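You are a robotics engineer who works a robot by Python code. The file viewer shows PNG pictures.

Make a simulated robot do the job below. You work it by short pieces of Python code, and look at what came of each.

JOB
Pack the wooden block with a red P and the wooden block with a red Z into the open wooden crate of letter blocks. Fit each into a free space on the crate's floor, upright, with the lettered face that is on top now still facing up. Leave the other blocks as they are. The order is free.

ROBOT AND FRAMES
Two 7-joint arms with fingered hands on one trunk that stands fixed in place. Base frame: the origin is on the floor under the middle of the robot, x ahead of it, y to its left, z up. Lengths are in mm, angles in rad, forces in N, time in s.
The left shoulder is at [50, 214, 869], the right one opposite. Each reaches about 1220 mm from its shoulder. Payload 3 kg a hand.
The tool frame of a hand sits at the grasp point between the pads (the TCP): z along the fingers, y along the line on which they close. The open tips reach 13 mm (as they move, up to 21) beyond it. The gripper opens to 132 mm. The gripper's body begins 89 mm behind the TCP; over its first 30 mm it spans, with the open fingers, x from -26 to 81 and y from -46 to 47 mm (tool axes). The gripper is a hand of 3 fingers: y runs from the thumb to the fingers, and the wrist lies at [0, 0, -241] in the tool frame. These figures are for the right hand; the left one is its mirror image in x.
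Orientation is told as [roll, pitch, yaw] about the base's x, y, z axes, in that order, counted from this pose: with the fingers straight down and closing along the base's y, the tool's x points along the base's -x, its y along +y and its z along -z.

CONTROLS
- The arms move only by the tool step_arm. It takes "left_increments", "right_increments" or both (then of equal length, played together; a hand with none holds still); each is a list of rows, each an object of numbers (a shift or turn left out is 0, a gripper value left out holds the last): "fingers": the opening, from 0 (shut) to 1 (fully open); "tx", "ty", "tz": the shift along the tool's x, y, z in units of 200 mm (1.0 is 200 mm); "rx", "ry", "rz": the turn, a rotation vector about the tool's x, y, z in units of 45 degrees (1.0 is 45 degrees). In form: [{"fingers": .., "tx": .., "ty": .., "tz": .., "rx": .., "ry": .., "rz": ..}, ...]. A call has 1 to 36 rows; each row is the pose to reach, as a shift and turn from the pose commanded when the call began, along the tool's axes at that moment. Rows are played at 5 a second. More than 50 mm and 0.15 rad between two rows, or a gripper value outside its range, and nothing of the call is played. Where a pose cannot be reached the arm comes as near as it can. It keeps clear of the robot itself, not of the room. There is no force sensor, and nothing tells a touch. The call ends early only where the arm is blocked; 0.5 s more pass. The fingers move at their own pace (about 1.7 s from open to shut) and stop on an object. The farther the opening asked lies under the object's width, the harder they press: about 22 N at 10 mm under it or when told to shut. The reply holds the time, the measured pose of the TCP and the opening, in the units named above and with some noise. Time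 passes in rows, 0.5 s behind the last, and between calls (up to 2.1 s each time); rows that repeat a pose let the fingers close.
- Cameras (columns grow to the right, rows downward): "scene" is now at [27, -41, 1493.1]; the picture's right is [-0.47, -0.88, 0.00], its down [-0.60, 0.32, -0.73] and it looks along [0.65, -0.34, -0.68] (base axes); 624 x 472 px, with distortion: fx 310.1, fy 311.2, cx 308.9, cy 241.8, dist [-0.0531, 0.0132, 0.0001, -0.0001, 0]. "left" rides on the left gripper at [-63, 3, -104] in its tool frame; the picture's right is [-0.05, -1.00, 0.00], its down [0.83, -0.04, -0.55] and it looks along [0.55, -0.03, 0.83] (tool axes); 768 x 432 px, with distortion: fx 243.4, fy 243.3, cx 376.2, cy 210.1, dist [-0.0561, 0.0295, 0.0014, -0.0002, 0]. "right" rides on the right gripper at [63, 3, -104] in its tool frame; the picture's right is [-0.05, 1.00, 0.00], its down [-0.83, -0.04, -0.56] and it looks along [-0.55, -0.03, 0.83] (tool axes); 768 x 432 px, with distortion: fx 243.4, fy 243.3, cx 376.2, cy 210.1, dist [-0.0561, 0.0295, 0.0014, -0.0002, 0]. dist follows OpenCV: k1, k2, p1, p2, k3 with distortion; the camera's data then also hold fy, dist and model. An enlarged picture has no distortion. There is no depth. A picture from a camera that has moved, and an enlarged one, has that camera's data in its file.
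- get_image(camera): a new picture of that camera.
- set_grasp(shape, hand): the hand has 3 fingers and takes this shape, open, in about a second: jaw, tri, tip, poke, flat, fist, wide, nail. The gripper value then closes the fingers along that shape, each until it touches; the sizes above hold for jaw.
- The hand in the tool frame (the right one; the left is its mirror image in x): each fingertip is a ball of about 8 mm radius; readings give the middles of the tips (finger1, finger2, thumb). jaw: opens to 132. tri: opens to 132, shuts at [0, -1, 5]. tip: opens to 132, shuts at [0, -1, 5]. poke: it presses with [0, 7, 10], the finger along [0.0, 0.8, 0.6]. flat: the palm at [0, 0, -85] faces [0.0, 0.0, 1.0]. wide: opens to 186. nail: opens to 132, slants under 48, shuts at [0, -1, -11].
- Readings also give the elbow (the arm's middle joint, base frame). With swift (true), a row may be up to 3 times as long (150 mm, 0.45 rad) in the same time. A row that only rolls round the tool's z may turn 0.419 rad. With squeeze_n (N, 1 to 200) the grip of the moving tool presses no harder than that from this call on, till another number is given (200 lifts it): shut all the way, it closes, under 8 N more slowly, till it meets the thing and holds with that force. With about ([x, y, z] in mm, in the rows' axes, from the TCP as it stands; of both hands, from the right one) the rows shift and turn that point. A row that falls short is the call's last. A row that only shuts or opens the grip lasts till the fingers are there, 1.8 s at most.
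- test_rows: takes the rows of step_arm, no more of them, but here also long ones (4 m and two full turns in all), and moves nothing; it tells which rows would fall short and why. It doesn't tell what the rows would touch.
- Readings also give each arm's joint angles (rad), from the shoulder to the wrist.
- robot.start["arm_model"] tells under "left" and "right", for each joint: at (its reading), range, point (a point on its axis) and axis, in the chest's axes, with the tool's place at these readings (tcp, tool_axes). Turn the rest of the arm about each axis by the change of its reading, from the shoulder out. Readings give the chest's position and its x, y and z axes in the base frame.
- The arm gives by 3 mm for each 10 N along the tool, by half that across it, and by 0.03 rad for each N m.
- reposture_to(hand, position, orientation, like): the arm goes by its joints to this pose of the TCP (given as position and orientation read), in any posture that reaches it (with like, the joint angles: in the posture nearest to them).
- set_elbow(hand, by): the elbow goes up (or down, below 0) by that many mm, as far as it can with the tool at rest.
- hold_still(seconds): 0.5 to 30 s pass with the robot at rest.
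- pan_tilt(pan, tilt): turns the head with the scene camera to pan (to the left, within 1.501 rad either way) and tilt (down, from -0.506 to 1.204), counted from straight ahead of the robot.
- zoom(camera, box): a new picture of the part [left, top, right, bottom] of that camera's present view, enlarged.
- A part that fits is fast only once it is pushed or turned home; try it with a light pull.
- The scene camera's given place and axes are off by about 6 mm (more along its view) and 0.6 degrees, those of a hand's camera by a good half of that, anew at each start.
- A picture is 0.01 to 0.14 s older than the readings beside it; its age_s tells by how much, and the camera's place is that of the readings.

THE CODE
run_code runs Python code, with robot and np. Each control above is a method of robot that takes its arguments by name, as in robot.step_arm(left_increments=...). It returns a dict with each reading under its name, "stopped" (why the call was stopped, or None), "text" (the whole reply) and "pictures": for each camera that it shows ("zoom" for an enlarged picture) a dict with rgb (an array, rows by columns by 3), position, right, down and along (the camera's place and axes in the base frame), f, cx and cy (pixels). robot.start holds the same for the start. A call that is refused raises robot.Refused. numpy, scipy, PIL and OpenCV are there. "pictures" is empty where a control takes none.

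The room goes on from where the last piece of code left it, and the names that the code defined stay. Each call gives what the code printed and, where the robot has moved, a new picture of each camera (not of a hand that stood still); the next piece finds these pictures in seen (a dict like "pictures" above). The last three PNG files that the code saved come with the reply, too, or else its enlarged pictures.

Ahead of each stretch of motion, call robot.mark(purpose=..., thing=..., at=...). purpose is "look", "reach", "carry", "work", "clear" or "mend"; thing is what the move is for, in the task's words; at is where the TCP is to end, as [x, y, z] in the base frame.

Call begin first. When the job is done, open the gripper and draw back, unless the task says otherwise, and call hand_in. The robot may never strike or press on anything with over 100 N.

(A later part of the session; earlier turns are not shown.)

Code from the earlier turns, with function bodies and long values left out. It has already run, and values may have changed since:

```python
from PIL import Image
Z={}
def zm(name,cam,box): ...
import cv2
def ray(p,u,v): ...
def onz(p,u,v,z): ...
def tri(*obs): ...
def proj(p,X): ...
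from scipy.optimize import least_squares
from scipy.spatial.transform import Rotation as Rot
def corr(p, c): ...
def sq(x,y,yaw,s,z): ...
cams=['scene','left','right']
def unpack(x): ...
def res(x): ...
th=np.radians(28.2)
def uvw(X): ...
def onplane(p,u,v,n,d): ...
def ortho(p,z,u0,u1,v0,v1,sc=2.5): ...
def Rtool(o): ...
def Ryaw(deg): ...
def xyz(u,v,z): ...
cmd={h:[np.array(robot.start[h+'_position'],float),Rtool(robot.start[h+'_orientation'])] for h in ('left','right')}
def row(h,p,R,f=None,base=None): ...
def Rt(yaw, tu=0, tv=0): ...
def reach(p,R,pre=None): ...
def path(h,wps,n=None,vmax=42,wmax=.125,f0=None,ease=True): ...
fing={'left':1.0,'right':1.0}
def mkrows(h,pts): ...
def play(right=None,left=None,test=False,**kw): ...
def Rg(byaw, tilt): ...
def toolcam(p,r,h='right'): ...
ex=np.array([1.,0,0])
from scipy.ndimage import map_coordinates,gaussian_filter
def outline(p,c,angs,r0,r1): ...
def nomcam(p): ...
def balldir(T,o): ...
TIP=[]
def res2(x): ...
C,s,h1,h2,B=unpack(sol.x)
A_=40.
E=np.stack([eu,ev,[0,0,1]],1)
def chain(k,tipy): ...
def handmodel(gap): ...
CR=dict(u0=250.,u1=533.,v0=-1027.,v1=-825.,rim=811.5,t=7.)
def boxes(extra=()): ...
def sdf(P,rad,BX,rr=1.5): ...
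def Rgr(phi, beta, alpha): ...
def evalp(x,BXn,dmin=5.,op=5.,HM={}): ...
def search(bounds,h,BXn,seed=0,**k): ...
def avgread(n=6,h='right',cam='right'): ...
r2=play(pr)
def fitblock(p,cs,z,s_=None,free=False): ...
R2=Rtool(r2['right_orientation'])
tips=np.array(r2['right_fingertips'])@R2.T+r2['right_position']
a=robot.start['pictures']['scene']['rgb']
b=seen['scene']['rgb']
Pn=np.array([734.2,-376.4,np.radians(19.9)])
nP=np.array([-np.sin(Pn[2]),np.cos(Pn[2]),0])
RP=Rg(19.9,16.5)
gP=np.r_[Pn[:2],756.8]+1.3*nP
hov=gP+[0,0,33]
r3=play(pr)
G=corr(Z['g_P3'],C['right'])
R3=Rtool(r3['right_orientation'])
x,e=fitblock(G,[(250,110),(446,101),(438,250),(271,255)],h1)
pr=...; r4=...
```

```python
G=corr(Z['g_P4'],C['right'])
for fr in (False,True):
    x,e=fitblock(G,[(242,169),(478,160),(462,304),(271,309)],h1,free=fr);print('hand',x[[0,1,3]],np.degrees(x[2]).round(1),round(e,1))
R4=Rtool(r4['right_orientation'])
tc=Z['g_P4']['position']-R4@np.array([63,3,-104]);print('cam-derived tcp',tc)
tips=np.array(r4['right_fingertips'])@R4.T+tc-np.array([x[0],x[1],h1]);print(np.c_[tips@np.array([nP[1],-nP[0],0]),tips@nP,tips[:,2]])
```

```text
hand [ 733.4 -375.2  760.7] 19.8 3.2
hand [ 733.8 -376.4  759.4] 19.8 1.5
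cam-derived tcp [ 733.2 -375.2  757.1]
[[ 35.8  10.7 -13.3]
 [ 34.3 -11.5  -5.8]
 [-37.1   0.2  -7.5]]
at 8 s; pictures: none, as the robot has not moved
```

```python
p=cmd['right'][0]+[0,0,-.7]
robot.mark(purpose='reach',thing='wooden block with a red P',at=p.tolist())
r5=play([(p,RP,0.)],squeeze_n=8)
zm('g_P5','right',[150,105,620,290])
zm('g_P5b','right',[285,115,490,265])
zm('s_g5','scene',[255,195,335,265])
```

```text
right pos [734.8, -375.7, 756.1] uvw [ 470.  -678.3  756.1] err [ 1.  -0.5  0.7] roterr deg [-0.71, 0.27, -0.12] gap 37.6 tips [[11.5, 26.2, 5.3], [-11.2, 26.3, 5.0], [-0.3, -27.4, 4.3]] joints [0.721, 0.325, -0.485, 0.227, 0.223, 0.33, -0.295] elbow [502.6, -256.9, 1173.1]
t 9.5 stopped None
g_P5 {'position': [706.0, -288.5, 836.9], 'right': [0.9566, 0.2915, 0.006], 'down': [0.1794, -0.6046, 0.7761], 'along': [0.2298, -0.7413, -0.6307], 'f': 387.0, 'cx': 369.3, 'cy': 238.8, 'age_s': 0.027, 'rgb': (435, 768, 3)}
g_P5b {'position': [706.0, -288.5, 836.9], 'right': [0.9566, 0.2915, 0.006], 'down': [0.1794, -0.6046, 0.7761], 'along': [0.2298, -0.7413, -0.6307], 'f': 693.8, 'cx': 350.6, 'cy': 276.8, 'age_s': 0.027, 'rgb': (435, 768, 3)}
s_g5 {'position': [27.0, -41.0, 1493.1], 'right': [-0.4701, -0.8826, 0.0], 'down': [-0.6009, 0.32, -0.7325], 'along': [0.6465, -0.3443, -0.6808], 'f': 2089.8, 'cx': 405.8, 'cy': 315.2, 'age_s': 0.031, 'rgb': (471, 624, 3)}
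at 9 s; pictures: scene, right, 102_zoom.png, 103_zoom.png, 104_zoom.png
```

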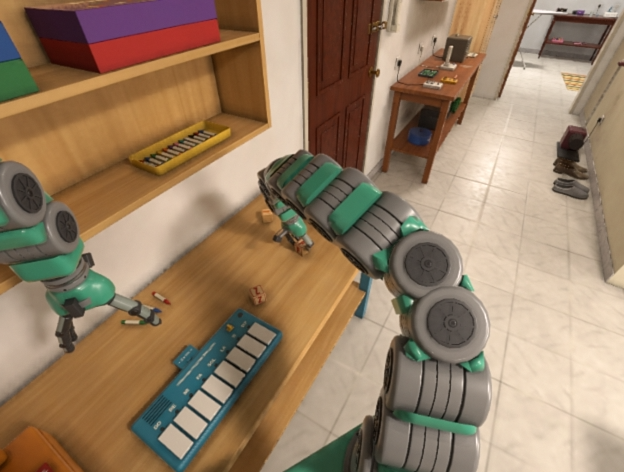

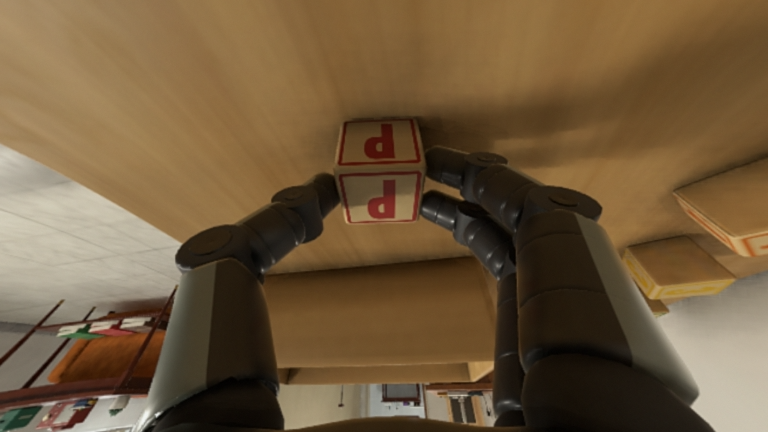

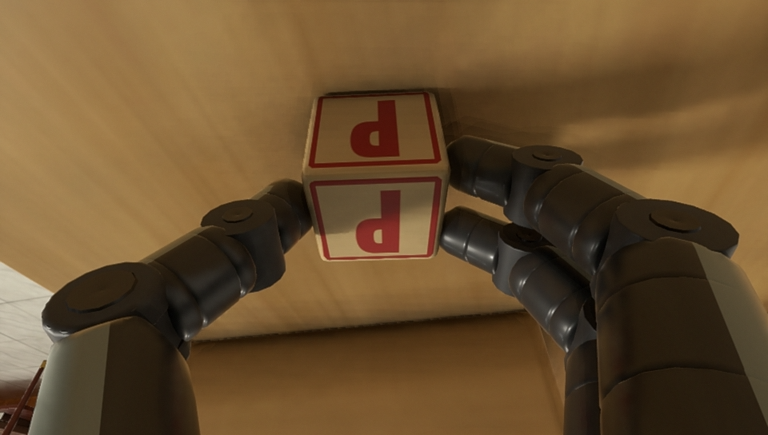

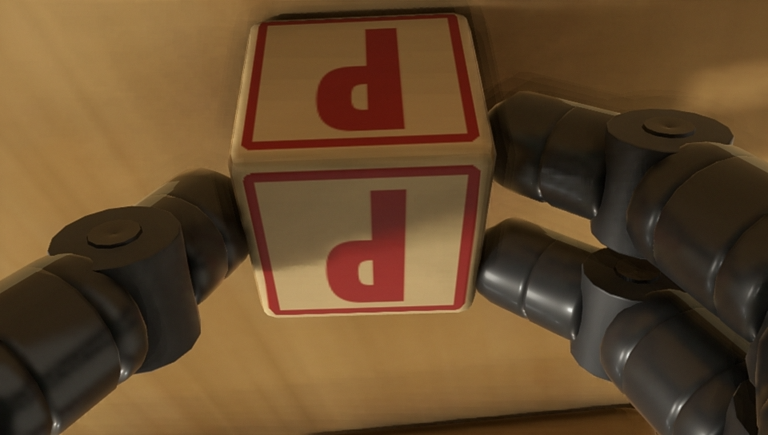

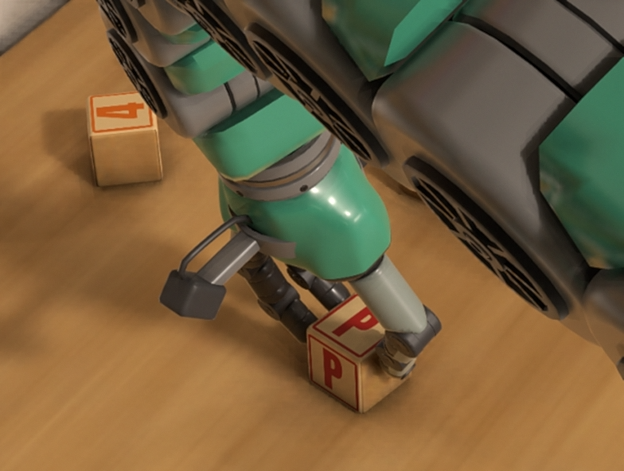

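```python
Tg=corr(nomcam(Z['g_P5']),C['right']);Tb=corr(nomcam(Z['g_P5b']),C['right'])
print('finger distal',onplane(Tb,668,127,ex,21),[onplane(Tb,*q,ex,20) for q in [(606,124),(732,140)]],'knuckle',onplane(Tg,675,222,ex,22.5),[onplane(Tg,*q,ex,21.5) for q in [(618,207),(738,238)]])
print('thumb distal',onplane(Tb,114,232,ex,10.5),[onplane(Tb,*q,ex,9.5) for q in [(48,249),(181,222)]],'knuckle',onplane(Tg,104,290,ex,12),[onplane(Tg,*q,ex,11) for q in [(43,320),(163,277)]])
print('model',chain('f',26.3)[1].tolist(),chain('t',27.4)[1].tolist())
# block in the tool frame
def pnp(T,cs,s_,R0,t0_):
    X=np.array([[-1,1,0],[1,1,0],[1,-1,0],[-1,-1,0]])*s_/2
    side=np.array([[-s_/2,19.6,-19.6-s_/2],[s_/2,19.6,-19.6-s_/2]])
    X=np.vstack([X,side])[:len(cs)]
    f=least_squares(lambda x:(proj(T,X@(R0@Rot.from_rotvec(x[3:]).as_matrix()).T+x[:3])-np.array(cs)).ravel(),np.r_[t0_,0,0,0])
    return f.x[:3],R0@Rot.from_rotvec(f.x[3:]).as_matrix(),np.abs(f.fun).max()
Rb0=Rg(0,16.5).T
csP=[(244,173),(480,164),(464,308),(272,314),(259,23),(451,14)]
tb,Rb,e=pnp(Tb,csP,s,Rb0,[0,0,0]);print(tb,np.degrees(Rot.from_matrix(Rb0.T@Rb).as_rotvec()),e)
R5=Rtool(r5['right_orientation']);print('block top in base',R5@tb+(Z['g_P5']['position']-R5@np.array([63,3,-104])),np.degrees(Rot.from_matrix(R5@Rb).as_euler('xyz')))
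```

```text
finger distal [ 21.   41.4 -12.8] [array([20. , 34.8, -8.4]), array([ 20. ,  48.8, -15.7])] knuckle [ 22.5  49.3 -46.4] [array([ 21.5,  44.2, -39.2]), array([ 21.5,  56.9, -50.2])]
thumb distal [ 10.5 -34.4 -16.2] [array([  9.5, -43.3, -18.4]), array([  9.5, -26. , -12.3])] knuckle [ 12.  -50.7 -45.8] [array([ 11. , -58.4, -52.1]), array([ 11. , -41.9, -41.2])]
model [[50.33745851574528, -44.8782212304782], [40.71294638698741, -13.435912691132813], [26.3, 4.375515562823324]] [[50.14324436305646, -45.97371118569607], [34.234862243932305, -16.10862490837333], [27.4, 3.8634720798367113]]
[-2.3  0.5 -2.2] [ 0.2  0.3 -0.3] 2.5052078323989804
block top in base [ 734.2 -376.5  758.8] [-0.4  0.8 19.5]
at 9 s; pictures: none, as the robot has not moved
```

```python
RA=Rg(28.2,16.5)
hovA=xyz(359,-966,822)
p0=cmd['right'][0]
wps=[(p0+[0,0,45]+xyz(-2,-3,0),RP,None),(xyz(445,-745,862),Rg(23,16.5),None),(xyz(400,-845,870),Rg(26,16.5),None),(xyz(366,-935,852),RA,None),(hovA,RA,None)]
pr=path('right',wps,vmax=34)
print(len(pr));print(np.array([uvw(q[0]) for q in pr]))
t=robot.test_rows(right_increments=mkrows('right',pr))['text'];print(t)
if 'every row' in t:
    robot.mark(purpose='carry',thing='wooden block with a red P',at=hovA.tolist())
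    r6=play(pr)
    zm('a1','right',[215,40,545,260])
    zm('a1r','right',[430,0,768,230])
    zm('a1l','right',[90,30,400,230])
```

```text
16
[[ 469.3 -677.4  761.8]
 [ 468.7 -678.3  780.2]
 [ 466.9 -681.3  805. ]
 [ 461.9 -695.8  829.6]
 [ 453.9 -719.8  850.8]
 [ 445.1 -744.9  862. ]
 [ 434.8 -769.1  865.4]
 [ 422.4 -795.6  868. ]
 [ 409.7 -822.8  869.6]
 [ 398.1 -849.6  869.9]
 [ 386.8 -877.   867.4]
 [ 376.  -904.4  861.8]
 [ 367.5 -929.8  854. ]
 [ 362.1 -950.6  840.6]
 [ 359.6 -962.3  826.8]
 [ 359.  -966.   822. ]]
every row is in reach
right fingertips at the last pose, as now bent (base frame): [[791.0, -660.0, 817.0], [802.0, -681.0, 824.0], [750.0, -695.0, 822.0]]
right pos [772.9, -682.3, 825.2] uvw [ 358.7 -966.5  825.2] err [ 0.  -0.6  3.2] roterr deg [-0.49, 0.42, -0.09] gap 37.1 tips [[11.5, 26.2, 5.3], [-11.2, 26.3, 5.0], [-0.3, -27.4, 4.3]] joints [0.85, 0.503, -0.23, -0.038, -0.166, 0.52, -0.895] elbow [508.3, -506.1, 1103.6]
t 13.4 stopped None
a1 {'position': [733.3, -600.8, 905.9], 'right': [0.905, 0.4255, 0.005], 'down': [0.2669, -0.5767, 0.7721], 'along': [0.3313, -0.6974, -0.6354], 'f': 467.8, 'cx': 376.1, 'cy': 337.3, 'age_s': 0.047, 'rgb': (435, 768, 3)}
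a1r {'position': [733.3, -600.8, 905.9], 'right': [0.905, 0.4255, 0.005], 'down': [0.2669, -0.5767, 0.7721], 'along': [0.3313, -0.6974, -0.6354], 'f': 447.1, 'cx': -13.0, 'cy': 398.1, 'age_s': 0.047, 'rgb': (435, 768, 3)}
a1l {'position': [733.3, -600.8, 905.9], 'right': [0.905, 0.4255, 0.005], 'down': [0.2669, -0.5767, 0.7721], 'along': [0.3313, -0.6974, -0.6354], 'f': 514.4, 'cx': 666.2, 'cy': 392.5, 'age_s': 0.047, 'rgb': (435, 768, 3)}
at 13 s; pictures: scene, right, 108_zoom.png, 109_zoom.png, 110_zoom.png
```

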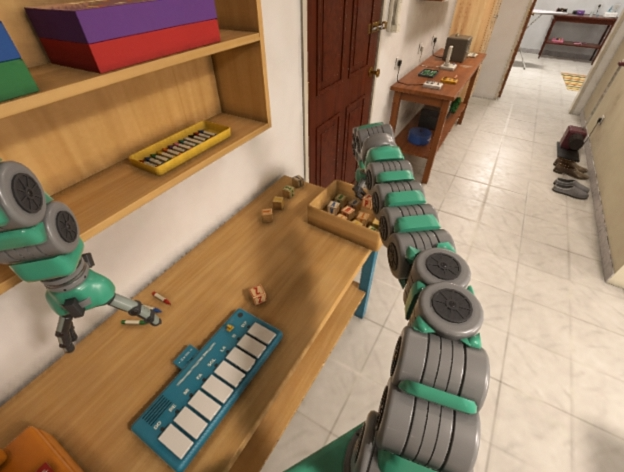

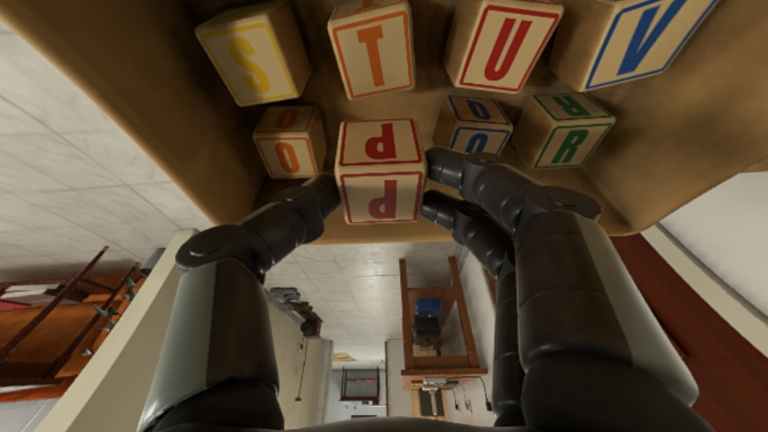

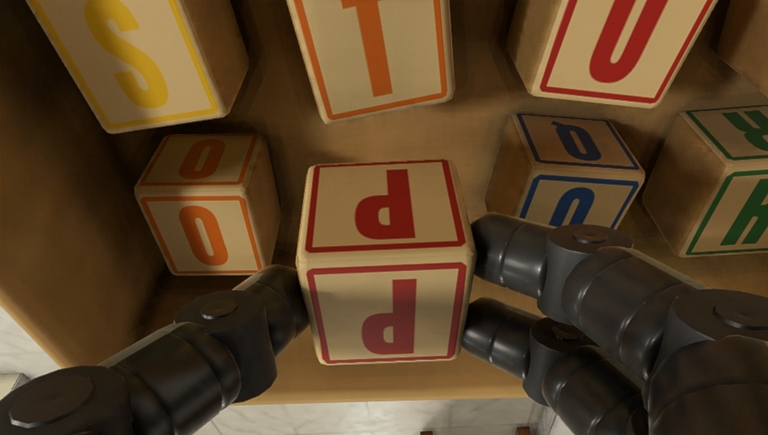

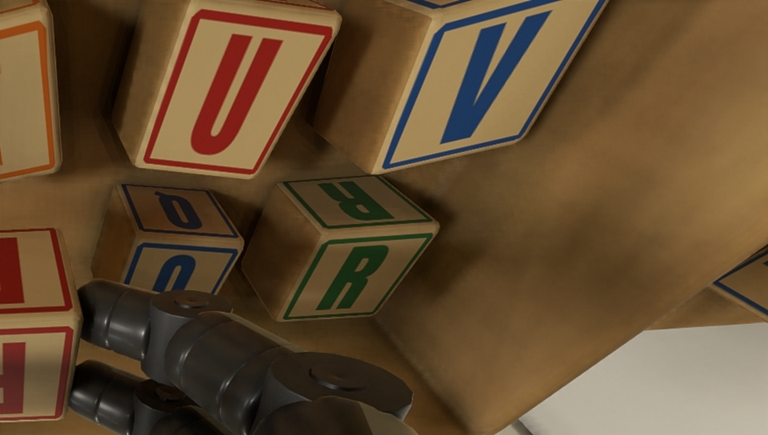

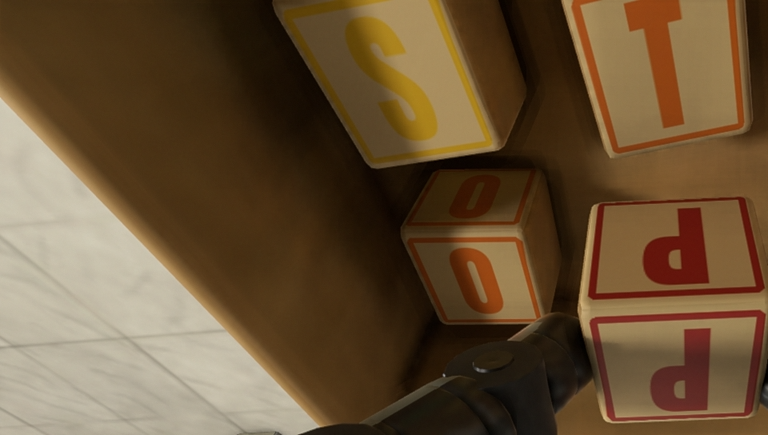

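```python
def linepts(p,Xc,Rm,sc,win=2.6):
    """centres of the printed frame line of a face (centre Xc, axes Rm[:, :2]); returns side index, pixel"""
    im=p['rgb'].astype(float)+6;out=[]
    ch=np.log(im);H,W=im.shape[:2]
    for k in range(4):
        n=Rm[:,:2]@[np.cos(k*np.pi/2),np.sin(k*np.pi/2)];t=np.cross(Rm[:,2],n)
        for a in np.linspace(-13,13,9):
            off=np.arange(-win,win+.01,.1)
            uv=proj(p,Xc+np.outer(sc/2+off,n)+a*t)
            if uv.min()<1 or uv[:,0].max()>W-2 or uv[:,1].max()>H-2:continue
            v=np.stack([map_coordinates(ch[...,c],[uv[:,1],uv[:,0]],order=1) for c in range(3)],1)
            ref=v[:4].mean(0);d=v-ref;dd=np.linalg.norm(d-0.6*d.mean(1,keepdims=True),axis=1)
            if dd.max()<.2:continue
            j=np.argmax(dd[8:-8])+8;hm=dd[j]/2
            l=j;
            while l>0 and dd[l]>hm:l-=1
            r_=j
            while r_<len(dd)-1 and dd[r_]>hm:r_+=1
            if l==0 or r_==len(dd)-1:continue
            lo=off[l]+.1*(hm-dd[l])/(dd[l+1]-dd[l]);hi=off[r_]-.1*(hm-dd[r_])/(dd[r_-1]-dd[r_])
            if not 1<hi-lo<2.8:continue
            out.append((k,*proj(p,Xc+(sc/2+(lo+hi)/2)*n+a*t)[0],hi-lo))
    return np.array(out)
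def lineres(p,L,Xc,Rm,sc):
    o=np.array(p['position']);D=p['along']+np.outer((L[:,1]-p['cx'])/p['f'],p['right'])+np.outer((L[:,2]-p['cy'])/p['f'],p['down'])
    X=o+D*(((Xc-o)@Rm[:,2])/(D@Rm[:,2]))[:,None]-Xc
    N=np.c_[np.cos(L[:,0]*np.pi/2),np.sin(L[:,0]*np.pi/2)]@Rm[:,:2].T
    return (X*N).sum(1)-sc/2
Rz=lambda a:Rot.from_euler('z',a).as_matrix()
LINES=[]
def addlines(pic,cam,n,view,x,z,cs=None):
    p=corr(Z[pic],C[cam]);x=np.array(x,float)
    if cs is not None:
        uv=proj(p,sq(*x,s,z));k=[np.argmin(np.linalg.norm(uv-c,axis=1)) for c in cs]
        f=least_squares(lambda y:np.r_[(proj(p,sq(y[0],y[1],y[2],s,y[3]))[k]-np.array(cs)).ravel(),(y[3]-z)*1.0,(y[2]-x[2])*50],np.r_[x,z]);x=f.x[:3];z=f.x[3]
    for it in range(3):
        L=linepts(p,np.r_[x[:2],z],Rz(x[2]),32.8)
        if len(L)<6:print(pic,n,'few');return
        x0=x.copy()
        x=least_squares(lambda y:np.r_[lineres(p,L,np.r_[y[:2],z],Rz(y[2]),32.8),(y-x0)*.05],x,loss='soft_l1',f_scale=.2).x
    e=lineres(p,L,np.r_[x[:2],z],Rz(x[2]),32.8);L=L[np.abs(e)<.8]
    LINES.append((pic,cam,n,view,L));print(pic,n,np.bincount(L[:,0].astype(int),minlength=4),'w',L[:,3].mean().round(2),uvw(x[:2])[:2],round(z,1),np.degrees(x[2]-th).round(1),'rms',e.std().round(2))
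addlines('a1r','right','U','a1',B['U'],h2,[(198,9),(334,26),(255,173),(144,162)])
addlines('a1r','right','V','a1',B['V'],h2,[(441,27),(521,139),(383,169)])
addlines('a1r','right','R','a1',B['R'],h2,[(325,240),(433,233),(373,314),(284,320)])
addlines('a1r','right','Q','a1',B['Q'],h2,[(138,243),(238,250)])
addlines('a1l','right','O','a1',B['O'],h2,[(409,238),(523,238),(538,323),(443,324)])
addlines('a1l','right','S','a1',B['S'],h2,[(291,10),(495,149),(373,165)])
addlines('a1l','right','T','a1',B['T'],h2,[(613,154),(744,130)])
for n in 'OSTUVQRWXY':addlines('r_blocks','right',n,'r0',B[n],h2)
for n in 'OSTUVQR':addlines('s_cb','scene',n,'s',B[n],h2)
addlines('s_P','scene','P','s',B['P'],h1);addlines('h1_P','right','P','h1',B['P'],h1)
addlines('s_Z','scene','Z','s',B['Z'],h1);addlines('l_z','left','Z','l0',B['Z'],h1)
B['p']=Pn.copy()
addlines('s_P2','scene','p','s',Pn,h1)
for pic,cs in (('g_P2',[(246,388),(275,181),(537,173)]),('g_P3',[(250,110),(446,101),(438,250),(271,255)]),('g_P4',[(242,169),(478,160),(462,304),(271,309)])):addlines(pic,'right','p',pic,Pn,h1,cs)
```

```text
a1r U [9 9 9 9] w 1.53 [ 423.5 -927.6] 766.7 -8.7 rms 0.06
a1r V [8 2 9 9] w 1.47 [ 488.3 -927.4] 767.4 11.6 rms 0.31
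a1r R [9 7 9 5] w 1.47 [ 488.7 -987.3] 767.5 2.5 rms 0.13
a1r Q [6 9 5 0] w 1.56 [ 422.6 -985.9] 769.5 -7.0 rms 0.1
a1l O [9 9 9 9] w 1.54 [ 293.7 -987.4] 768.2 -2.3 rms 0.04
a1l S [9 0 9 9] w 1.52 [ 292.8 -928.5] 766.4 5.4 rms 0.2
a1l T [7 0 9 9] w 1.54 [ 358.2 -927.1] 769.0 8.6 rms 0.05
r_blocks O [9 9 9 9] w 1.63 [ 293.9 -985.8] 769.7 -2.2 rms 0.14
r_blocks S [9 9 9 9] w 1.76 [ 293.6 -925.9] 769.7 5.3 rms 0.11
r_blocks T [9 6 9 9] w 1.49 [ 358.6 -925.9] 769.7 8.6 rms 0.45
r_blocks U [9 9 9 8] w 1.34 [ 423.6 -925.6] 769.7 -8.4 rms 0.11
r_blocks V [6 6 9 8] w 1.75 [ 488.7 -925.8] 769.7 12.3 rms 0.5
r_blocks Q [0 8 9 9] w 1.71 [ 423.7 -985.7] 769.7 -6.7 rms 0.19
r_blocks R [6 6 9 9] w 1.55 [ 489.2 -985.8] 769.7 2.4 rms 0.46
r_blocks W [9 4 9 9] w 1.51 [ 293.1 -866.3] 769.7 -7.0 rms 0.57
r_blocks X [6 7 9 9] w 1.63 [ 357.9 -865.9] 769.7 -11.6 rms 0.32
r_blocks Y [8 7 9 9] w 1.51 [ 423.  -865.8] 769.7 -7.2 rms 0.41
s_cb O [9 9 9 1] w 1.72 [ 294.4 -986.2] 769.7 -2.2 rms 0.18
s_cb S [9 9 9 1] w 1.96 [ 294.1 -926. ] 769.7 5.4 rms 0.15
s_cb T [9 9 9 1] w 1.57 [ 359.  -925.8] 769.7 8.6 rms 0.17
s_cb U [9 9 9 9] w 1.46 [ 424.  -925.8] 769.7 -8.6 rms 0.09
s_cb V [9 9 9 0] w 1.7 [ 489.  -925.3] 769.7 11.6 rms 0.17
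s_cb Q [9 9 9 2] w 1.87 [ 424.4 -985.7] 769.7 -7.1 rms 0.19
s_cb R [9 9 9 1] w 1.58 [ 489.4 -985.5] 769.7 1.8 rms 0.18
s_P P [9 9 9 5] w 1.38 [ 427.8 -695.3] 760.7 -5.8 rms 0.36
h1_P P [9 9 9 6] w 1.64 [ 427.5 -695.3] 760.7 -5.7 rms 0.08
s_Z Z [6 9 9 9] w 1.44 [ 463.7 -433.2] 760.7 -27.0 rms 0.42
l_z Z [6 9 9 9] w 1.61 [ 463.5 -433.1] 760.7 -27.2 rms 0.44
s_P2 p [6 9 9 3] w 1.35 [ 469.1 -678.8] 760.7 -8.3 rms 0.36
g_P2 p [6 9 9 3] w 1.65 [ 469.1 -678.4] 759.0 -8.4 rms 0.23
g_P3 p [9 9 9 6] w 1.61 [ 469.  -678.4] 759.8 -8.4 rms 0.26
g_P4 p [9 9 9 5] w 1.67 [ 468.8 -678.3] 759.6 -8.2 rms 0.27
at 13 s; pictures: none, as the robot has not moved
```

```python
TABLE=set('PZpz')
def bundle():
    global C,B,h1,h2,VW,sc_
    nm=sorted({l[2] for l in LINES});views=sorted({l[3] for l in LINES})
    def un(x):
        C={c:x[6*i:6*i+6] for i,c in enumerate(cams)};k=21
        Bk={n:x[k+3*i:k+3*i+3] for i,n in enumerate(nm)};k+=3*len(nm)
        V={v:x[k+6*i:k+6*i+6] for i,v in enumerate(views)}
        return C,x[18],x[19],x[20],Bk,V
    def f(x):
        C,sc,h1,h2,Bk,V=un(x);r=[];cache={}
        for pic,cam,n,view,L in LINES:
            if pic not in cache:cache[pic]=corr(Z[pic],C[cam]+V[view])
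            b=Bk[n];r.append(lineres(cache[pic],L,np.r_[b[:2],h1 if n in TABLE else h2],Rz(b[2]),sc)/.3)
        for c in cams:
            k=1 if c=='scene' else .55
            r+=[C[c][:3]/(k*np.array([4,4,7])),C[c][3:]/(k*.007)]
        for v in views:
            k=.2 if v=='s' else 1
            r+=[V[v][:3]/(.6*k),V[v][3:]/(.002*k)]
        for T,uv,tip in TIP:r.append((proj(corr(T,C['right']),tip)[0]-uv)/(T['f']*.8/120))
        r.append([(h1-760.6)/1.])
        return np.concatenate(r)
    x0=np.r_[np.concatenate([C[c] for c in cams]),32.8,h1,h2,np.concatenate([B[n] for n in nm]),np.zeros(6*len(views))]
    so=least_squares(f,x0,x_scale='jac',loss='soft_l1',f_scale=2)
    C,sc_,h1,h2,Bk,VW=un(so.x);B.update(Bk)
    print('rms',np.sqrt(np.mean(so.fun**2)).round(2),'sc',sc_.round(2),'h',h1.round(1),h2.round(1))
    for c in cams:print(c,C[c][:3],np.degrees(C[c][3:]).round(2).tolist())
    for v in views:print(v,VW[v][:3],np.degrees(VW[v][3:]).round(2).tolist())
    for n in nm:print(n,uvw(B[n][:2])[:2],np.degrees(B[n][2]-th).round(1))
bundle()
def cam(pic,view,c='right'):return corr(Z[pic],C[c]+VW.get(view,np.zeros(6)))
# held block: pose in the base frame, from its top and side frames
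def held(p,top,Rm):
    for it in range(3):
        sideR=np.stack([Rm[:,0],-Rm[:,2],Rm[:,1]],1)
        L1=linepts(p,top,Rm,sc_);L2=linepts(p,top+A_/2*(Rm[:,1]-Rm[:,2]),sideR,sc_)
        def f(x):
            R=Rm@Rot.from_rotvec(x[3:]).as_matrix();t=top+x[:3]
            return np.r_[lineres(p,L1,t,R,sc_),lineres(p,L2,t+A_/2*(R[:,1]-R[:,2]),np.stack([R[:,0],-R[:,2],R[:,1]],1),sc_)]
        o=least_squares(f,np.zeros(6),loss='soft_l1',f_scale=.1);top=top+o.x[:3];Rm=Rm@Rot.from_rotvec(o.x[3:]).as_matrix()
    return top,Rm,o.fun.std(),len(L1),len(L2)
for A_ in (38.,39.,40.):
    T=corr(nomcam(Z['g_P5b']),C['right']);o=held(T,tb,Rb);print(A_,'at grip',o[0],np.degrees(Rot.from_matrix(Rb0.T@o[1]).as_rotvec()),o[2:])
    T=corr(nomcam(Z['a1']),C['right']);o=held(T,tb,Rb);print(A_,'now',o[0],np.degrees(Rot.from_matrix(Rb0.T@o[1]).as_rotvec()),o[2:])
```

```text
rms 0.26 sc 33.49 h 759.9 768.0
scene [-6.2 -1.2 -8.8] [-0.08, -0.29, 0.26]
left [ 0.3 -0.8  3.1] [-0.0, 0.03, -0.02]
right [-1.2  3.3  5.3] [0.06, -0.15, -0.28]
a1 [-0.1  0.1  0. ] [-0.01, 0.13, -0.04]
g_P2 [-0.4  0.3  0.1] [-0.03, -0.03, -0.0]
g_P3 [-0.1  0.1 -0.2] [-0.02, -0.01, -0.0]
g_P4 [ 0.  -0.   0.4] [0.01, -0.0, 0.01]
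h1 [-0.  -0.5 -0.1] [0.04, -0.0, 0.0]
l0 [ 0.  -0.1  0.1] [-0.0, 0.01, -0.0]
r0 [ 0.6  0.3 -0.2] [0.01, -0.12, -0.02]
s [-0. -0. -0.] [-0.0, -0.0, 0.0]
O [ 293.1 -987.9] -2.1
P [ 427.  -695.3] -6.0
Q [ 423.5 -987.5] -7.1
R [ 488.7 -987.2] 1.8
S [ 293.  -927.5] 5.4
T [ 358.1 -927.3] 8.6
U [ 423.2 -927.1] -8.6
V [ 488.4 -926.9] 11.7
W [ 292.7 -867.3] -7.0
X [ 357.8 -867.1] -11.8
Y [ 422.9 -866.9] -7.3
Z [ 463.7 -432.5] -27.2
p [ 468.5 -678.8] -8.5
38.0 at grip [-2.   0.2 -3.9] [ 0.8 -0.2 -0.3] (np.float64(0.39251243067735614), 33, 23)
38.0 now [-1.   0.7 -4.2] [-1.7  0.8 -0.7] (np.float64(0.06638711051543657), 23, 27)
39.0 at grip [-1.5  0.2 -4.1] [-0.1 -0.2 -0.3] (np.float64(0.3576339635225275), 33, 36)
39.0 now [-1.5  0.7 -4.2] [ 0.3  0.8 -0.7] (np.float64(0.3230417555799508), 34, 31)
40.0 at grip [-1.8  0.2 -3.9] [ 1.5 -0.3 -0.3] (np.float64(0.23719024051229332), 32, 36)
40.0 now [-2.4  0.7 -3.2] [ 0.8  0.7 -0.6] (np.float64(0.07749160381672643), 34, 31)
at 13 s; pictures: none, as the robot has not moved
```

```python
A_=40.;s=35.0
T=corr(nomcam(Z['a1']),C['right']);tbP,RbP=held(T,tb,Rb)[:2]
pa=cam('a1','a1')
def toolpose(p):
    T=corr(nomcam(p),C['right'])
    M=lambda q:np.stack([q['right'],q['down'],q['along']],1)
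    return T,M
def handpose(pic,view):
    pa=cam(pic,view);T=corr(nomcam(Z[pic]),C['right']);M=lambda q:np.stack([q['right'],q['down'],q['along']],1)
    R=M(pa)@M(T).T;return pa['position']-R@T['position'],R
pa_,Ra_=handpose('a1','a1')
print('tcp',uvw(pa_),'rot err',np.degrees(Rot.from_matrix(Ra_@cmd['right'][1].T).as_rotvec()))
print('block top',uvw(pa_+Ra_@tbP),np.degrees(Rot.from_matrix(E.T@Ra_@RbP).as_euler('xyz')))
CR.update(v0=-1029.,v1=-826.,rim=811.)
BXn=boxes()
def clear(top,phi,tbk,Rbk,gap,BXn,show=True):
    R=Rz(np.radians(phi))@Rbk.T;tcp=np.array(top)-R@tbk
    M=handmodel(gap);D=sdf(M[:,:3]@R.T+tcp,M[:,3],BXn[1]).min(0)
    ed=np.array([(a,b,0) for a in np.linspace(-19,19,5) for b in np.linspace(-19,19,5) if max(abs(a),abs(b))==19])@Rz(np.radians(phi)).T+np.array(top)-[0,0,38]
    ed[:,2]=np.maximum(ed[:,2],h2-20)
    Db=sdf(ed,np.ones(len(ed)),BXn[1]).min(0)
    w=E@(tcp-241*R[:,2]);rw=np.hypot(w[0]-50,w[1]+214)
    if show:print(np.array(top),phi,gap,{n:round(float(d),1) for n,d in zip(BXn[0],D) if d<7},'block',{n:round(float(d),1) for n,d in zip(BXn[0],Db) if d<9},round(rw))
    return D,Db
for v in (-972,-974,-976,-980):
  for ph in (0,4):
    clear([357.5,v,h2],ph,tbP,RbP,45,BXn)
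```

```text
tcp [ 358.5 -966.5  824.7] rot err [-0.6  0.3  0. ]
block top [ 359.3 -967.9  828.5] [ 0.4  1.3 -0.6]
[ 357.5 -972.   768. ] 0 45 {'O': -0.4, 'U': 2.8, 'Q': 3.0} block {'T': 2.9} 800
[ 357.5 -972.   768. ] 4 45 {'O': -0.5, 'U': 0.1, 'Q': 3.2} block {'T': 3.4} 798
[ 357.5 -974.   768. ] 0 45 {'O': -0.4, 'U': 4.7, 'Q': 2.2} block {'T': 4.9} 802
[ 357.5 -974.   768. ] 4 45 {'O': -0.5, 'U': 1.8, 'Q': 3.0} block {'T': 5.4} 800
[ 357.5 -976.   768. ] 0 45 {'O': -0.4, 'U': 6.6, 'Q': 2.0} block {'T': 6.8} 803
[ 357.5 -976.   768. ] 4 45 {'O': -0.4, 'U': 3.6, 'Q': 2.8} block {'T': 7.3} 801
[ 357.5 -980.   768. ] 0 45 {'O': -0.2, 'Q': 0.1} block {} 807
[ 357.5 -980.   768. ] 4 45 {'O': -0.2, 'Q': 2.3} block {} 805
at 13 s; pictures: none, as the robot has not moved
```

```python
def retarget(pose,tbk,Rbk,top,phi,tiltfix=1.):
    p,R=pose;Rb_=E.T@R@Rbk
    dR=Rot.from_matrix(Rz(np.radians(phi))@Rb_.T).as_rotvec()*[tiltfix,tiltfix,1]
    dR=Rot.from_rotvec(E@dR).as_matrix()
    pn=xyz(*top)-dR@R@tbk
    return cmd['right'][0]+(pn-p),dR@cmd['right'][1]
pt,Rt_=retarget((pa_,Ra_),tbP,RbP,[359,-974.5,h2+4],1.5,.6)
print(uvw(pt))
pr=path('right',[(pt+[0,0,38]+xyz(0,.5,0),Rt_,None),(pt,Rt_,None)],n=8)
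print(np.array([uvw(q[0]) for q in pr]))
robot.mark(purpose='carry',thing='wooden block with a red P',at=pt.tolist())
r7=play(pr)
zm('a2','right',[215,40,545,260])
zm('a2l','right',[150,0,420,260])
zm('a2r','right',[340,0,680,260])
```

```text
[ 358.7 -972.6  765.5]
[[ 359.  -966.9  820. ]
 [ 358.8 -969.6  813.9]
 [ 358.7 -972.   804.4]
 [ 358.7 -972.3  794.4]
 [ 358.7 -972.5  784.2]
 [ 358.7 -972.6  774.2]
 [ 358.7 -972.6  767.7]
 [ 358.7 -972.6  765.5]]
right pos [776.1, -687.7, 769.5] uvw [ 359.  -972.8  769.5] err [ 0.3 -0.1  4. ] roterr deg [-0.52, 0.51, 0.03] gap 37.1 tips [[11.5, 26.2, 5.3], [-11.2, 26.3, 5.0], [-0.3, -27.4, 4.3]] joints [0.871, 0.52, -0.239, -0.021, -0.175, 0.476, -0.918] elbow [505.5, -512.6, 1069.3]
t 15.4 stopped None
a2 {'position': [731.6, -607.6, 850.6], 'right': [0.8873, 0.461, 0.0168], 'down': [0.2813, -0.5696, 0.7722], 'along': [0.3656, -0.6805, -0.635], 'f': 467.8, 'cx': 376.1, 'cy': 337.3, 'age_s': 0.049, 'rgb': (435, 768, 3)}
a2l {'position': [731.6, -607.6, 850.6], 'right': [0.8873, 0.461, 0.0168], 'down': [0.2813, -0.5696, 0.7722], 'along': [0.3656, -0.6805, -0.635], 'f': 395.8, 'cx': 536.1, 'cy': 352.4, 'age_s': 0.049, 'rgb': (435, 768, 3)}
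a2r {'position': [731.6, -607.6, 850.6], 'right': [0.8873, 0.461, 0.0168], 'down': [0.2813, -0.5696, 0.7722], 'along': [0.3656, -0.6805, -0.635], 'f': 396.2, 'cx': 163.7, 'cy': 352.7, 'age_s': 0.049, 'rgb': (435, 768, 3)}
at 15 s; pictures: scene, right, 113_zoom.png, 114_zoom.png, 115_zoom.png
```

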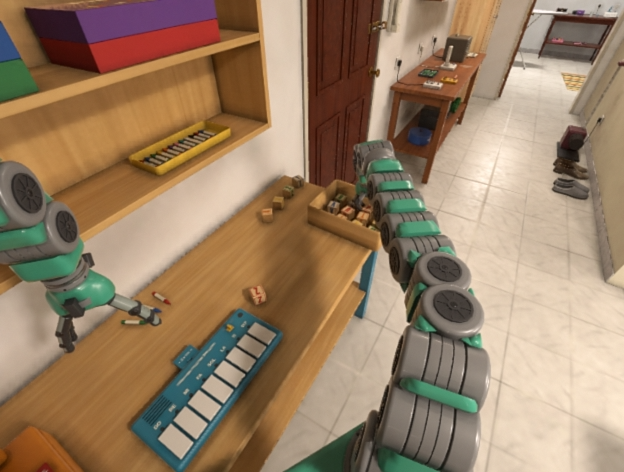

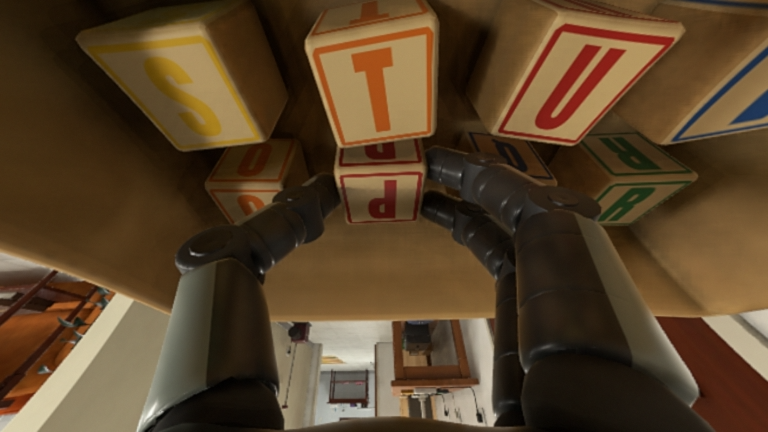

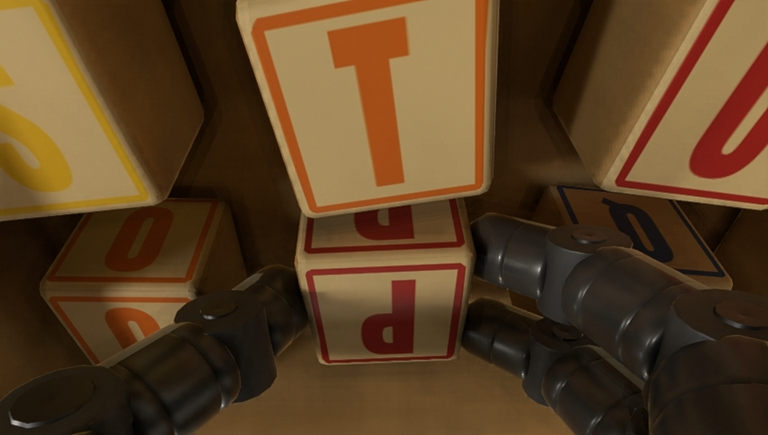

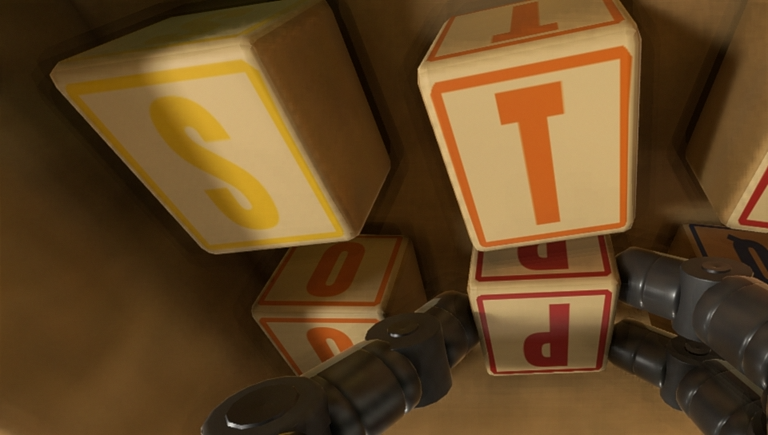

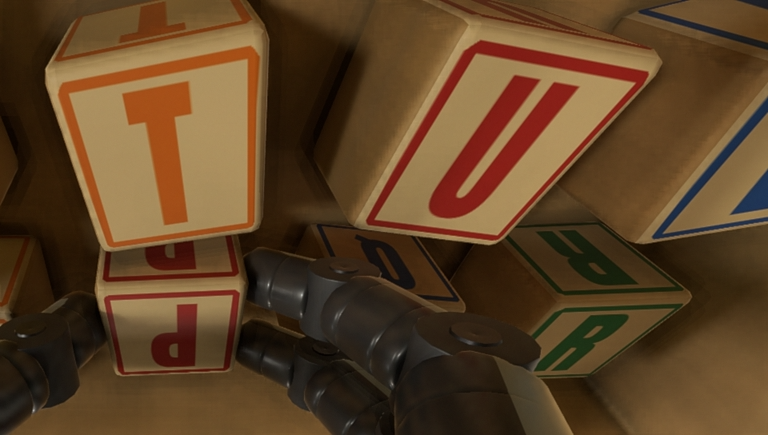

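```python
_lp=linepts
def addl(pic,cam_,n,view,x=None,z=None):
    p=corr(Z[pic],C[cam_]);x=np.array(B[n] if x is None else x,float);z=z or (h1 if n in TABLE else h2)
    for it in range(3):
        L=linepts(p,np.r_[x[:2],z],Rz(x[2]),sc_)
        if len(L)<6:print(pic,n,'few');return
        x0=x.copy()
        x=least_squares(lambda y:np.r_[lineres(p,L,np.r_[y[:2],z],Rz(y[2]),sc_),(y-x0)*.05],x,loss='soft_l1',f_scale=.2).x
    e=lineres(p,L,np.r_[x[:2],z],Rz(x[2]),sc_);L=L[np.abs(e)<.6]
    LINES.append((pic,cam_,n,view,L));print(pic,n,np.bincount(L[:,0].astype(int),minlength=4),uvw(x[:2])[:2],np.degrees(x[2]-th).round(1),'rms',e.std().round(2));return x
for pic,n in (('a2l','S'),('a2l','T'),('a2l','O'),('a2r','U'),('a2r','R')):addl(pic,'right',n,'a2')
bundle()
pa_,Ra_=handpose('a2','a2')
T=corr(nomcam(Z['a1']),C['right']);tbP,RbP=held(T,tbP,RbP)[:2]
print('tcp',uvw(pa_),'block top',uvw(pa_+Ra_@tbP),np.degrees(Rot.from_matrix(E.T@Ra_@RbP).as_euler('xyz')),h2)
BXn=boxes()
top=uvw(pa_+Ra_@tbP)
for du in (-.5,0,.5):clear([top[0]+du,top[1],h2],1.5,tbP,RbP,44,BXn)
```

```text
a2l S [9 9 9 9] [ 292.2 -926.1] 5.4 rms 0.07
a2l T [9 9 9 9] [ 357.8 -925.9] 8.5 rms 0.06
a2l O [1 9 8 0] [ 292.  -986.7] -2.3 rms 0.13
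a2r U [9 9 9 9] [ 423.4 -925.7] -8.6 rms 0.05
a2r R [4 9 3 4] [ 489.4 -986.1] 2.2 rms 0.07
rms 0.28 sc 33.41 h 759.9 768.3
scene [-6.4 -1.9 -7.6] [-0.11, -0.28, 0.27]
left [ 0.5 -1.2  3.5] [0.02, 0.03, -0.02]
right [-1.2  3.3  5.6] [0.09, -0.14, -0.29]
a1 [-0.2 -0.2 -0.7] [0.01, 0.11, -0.04]
a2 [0.2 0.3 0.9] [-0.01, 0.01, -0.01]
g_P2 [-0.4  0.3  0.1] [-0.03, -0.03, -0.0]
g_P3 [-0.2  0.2 -0.2] [-0.03, -0.01, -0.0]
g_P4 [-0.1  0.   0.3] [0.0, -0.01, 0.01]
h1 [-0.1 -0.5 -0.1] [0.04, -0.01, 0.0]
l0 [ 0.  -0.1  0.1] [0.0, 0.01, -0.0]
r0 [ 0.7  0.2 -0.3] [0.02, -0.1, -0.01]
s [-0. -0. -0.] [-0.0, -0.0, 0.0]
O [ 293.1 -987.1] -2.1
P [ 427.  -695.3] -6.0
Q [ 423.2 -986.6] -7.1
R [ 488.3 -986.3] 1.9
S [ 293.  -926.9] 5.4
T [ 358.  -926.6] 8.5
U [ 423.  -926.4] -8.6
V [ 488.  -926.2] 11.7
W [ 292.7 -866.8] -7.0
X [ 357.7 -866.5] -11.8
Y [ 422.7 -866.3] -7.3
Z [ 463.8 -432.9] -27.2
p [ 468.5 -678.8] -8.5
tcp [ 358.4 -972.7  769.1] block top [ 359.2 -974.2  772.8] [0.4 0.6 1.5] 768.2596307452368
[ 358.7 -974.2  768.3] 1.5 44 {'O': 1.1, 'U': 4.2, 'Q': 1.9} block {'T': 6.1} 801
[ 359.2 -974.2  768.3] 1.5 44 {'O': 1.6, 'U': 4.1, 'Q': 1.7} block {'T': 6.0} 802
[ 359.7 -974.2  768.3] 1.5 44 {'O': 2.1, 'U': 4.0, 'Q': 1.4} block {'T': 5.8} 802
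at 15 s; pictures: none, as the robot has not moved
```

```python
p,R=cmd['right'];pd=p+[0,0,-4.6]
robot.mark(purpose='carry',thing='wooden block with a red P',at=pd.tolist())
r8=play([(p+[0,0,-3],R,None),(pd,R,None)])
robot.mark(purpose='clear',thing='wooden block with a red P',at=pd.tolist())
r9=play([(pd,R,.338)])
zm('a3','right',[215,40,545,260])
zm('a3b','right',[285,115,490,265])
```

```text
right pos [777.3, -689.4, 764.7] uvw [ 359.3 -974.9  764.7] err [ 1.5 -1.8  3.8] roterr deg [-0.47, 0.42, 0.07] gap 37.1 tips [[11.5, 26.2, 5.3], [-11.2, 26.3, 5.0], [-0.3, -27.4, 4.3]] joints [0.867, 0.524, -0.236, -0.023, -0.178, 0.475, -0.918] elbow [505.9, -511.6, 1067.1]
t 16.0 stopped None
right pos [776.6, -687.7, 763.7] uvw [ 359.4 -973.1  763.7] err [ 0.8 -0.1  2.8] roterr deg [-0.47, 0.42, 0.07] gap 43.7 tips [[12.3, 29.3, 4.9], [-11.9, 28.9, 4.8], [0.2, -30.3, 3.4]] joints [0.867, 0.524, -0.236, -0.023, -0.178, 0.475, -0.918] elbow [505.9, -511.6, 1067.1]
t 17.0 stopped None
a3 {'position': [732.4, -607.7, 845.0], 'right': [0.8865, 0.4624, 0.0154], 'down': [0.2831, -0.5684, 0.7725], 'along': [0.366, -0.6805, -0.6349], 'f': 467.8, 'cx': 376.1, 'cy': 337.3, 'age_s': 0.05, 'rgb': (435, 768, 3)}
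a3b {'position': [732.4, -607.7, 845.0], 'right': [0.8865, 0.4624, 0.0154], 'down': [0.2831, -0.5684, 0.7725], 'along': [0.366, -0.6805, -0.6349], 'f': 693.8, 'cx': 350.6, 'cy': 276.8, 'age_s': 0.05, 'rgb': (435, 768, 3)}
at 17 s; pictures: scene, right, 119_zoom.png, 120_zoom.png
```

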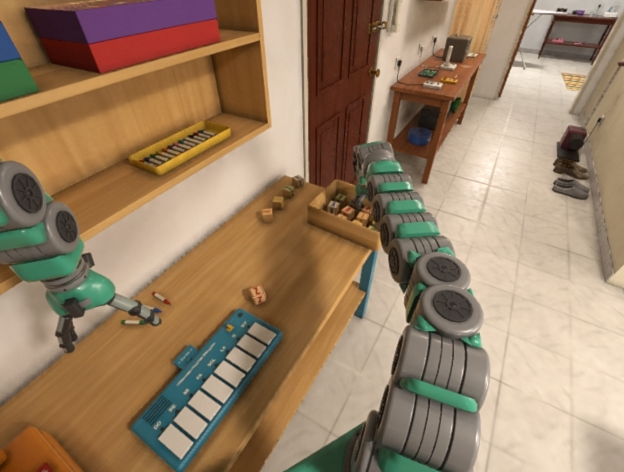

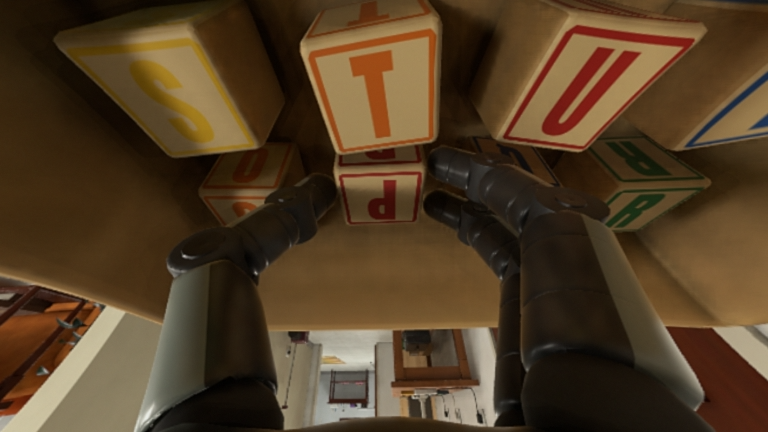

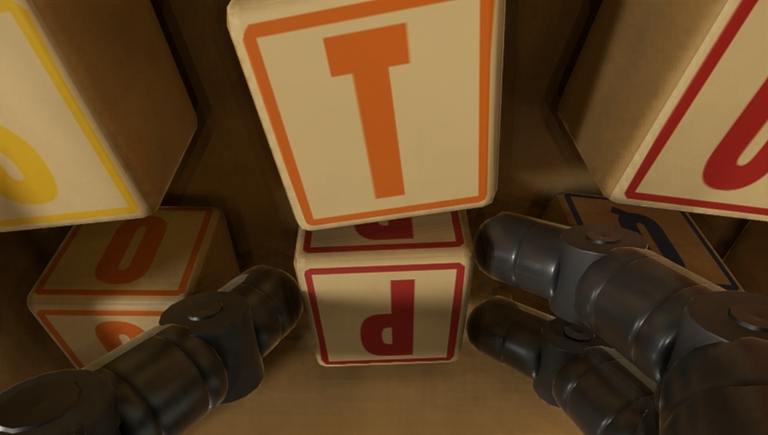

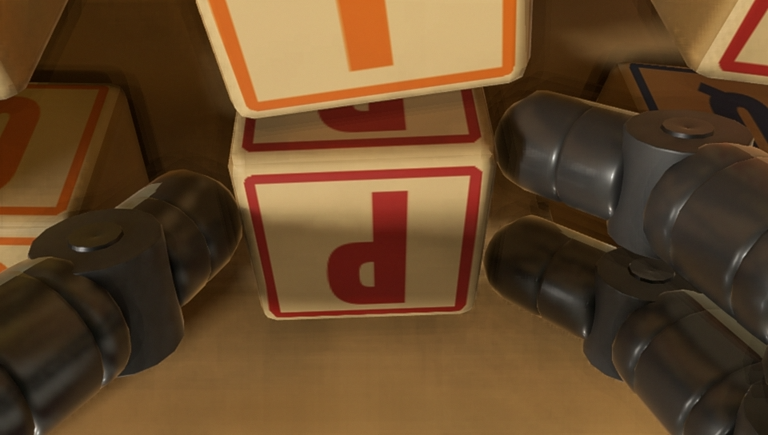

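```python
print('tips at gap 43.7',r9['right_fingertips'])
Tb=corr(nomcam(Z['a3b']),C['right']);Tg=corr(nomcam(Z['a3']),C['right'])
print('distal f',onplane(Tb,688,129,ex,21),'t',onplane(Tb,97,235,ex,10.5),'model',chain('f',29.1)[1].tolist(),chain('t',30.3)[1].tolist())
zr=811
ims=[ortho(cam('r_crate','r0'),zr,230,570,-1050,-800,2),ortho(cam('s_crate','s','scene'),zr,230,570,-1050,-800,2),ortho(cam('a1r','a1'),zr,230,570,-1050,-800,2),ortho(cam('h1_crate','h1'),zr,230,570,-1050,-800,2)]
Image.fromarray(np.vstack([np.hstack(ims[:2]),np.hstack(ims[2:])])).save('o1.png')
ims=[ortho(cam('s_crate','s','scene'),zr,480,570,-900,-800,7),ortho(cam('r_c1','r0'),zr,230,320,-900,-800,7)]
Image.fromarray(np.hstack(ims)).save('o2.png')
```

```text
tips at gap 43.7 [[12.3, 29.3, 4.9], [-11.9, 28.9, 4.8], [0.2, -30.3, 3.4]]
distal f [ 21.   43.4 -14.8] t [ 10.5 -36.6 -17.7] model [[51.699109761130494, -45.226796012302515], [42.990396656454735, -13.518621734043464], [29.1, 4.7032574425494715]] [[51.602505782211054, -46.429684579274685], [36.55843102992725, -16.120019209170437], [30.3, 4.040140538302893]]
at 17 s; pictures: o1.png, o2.png
```

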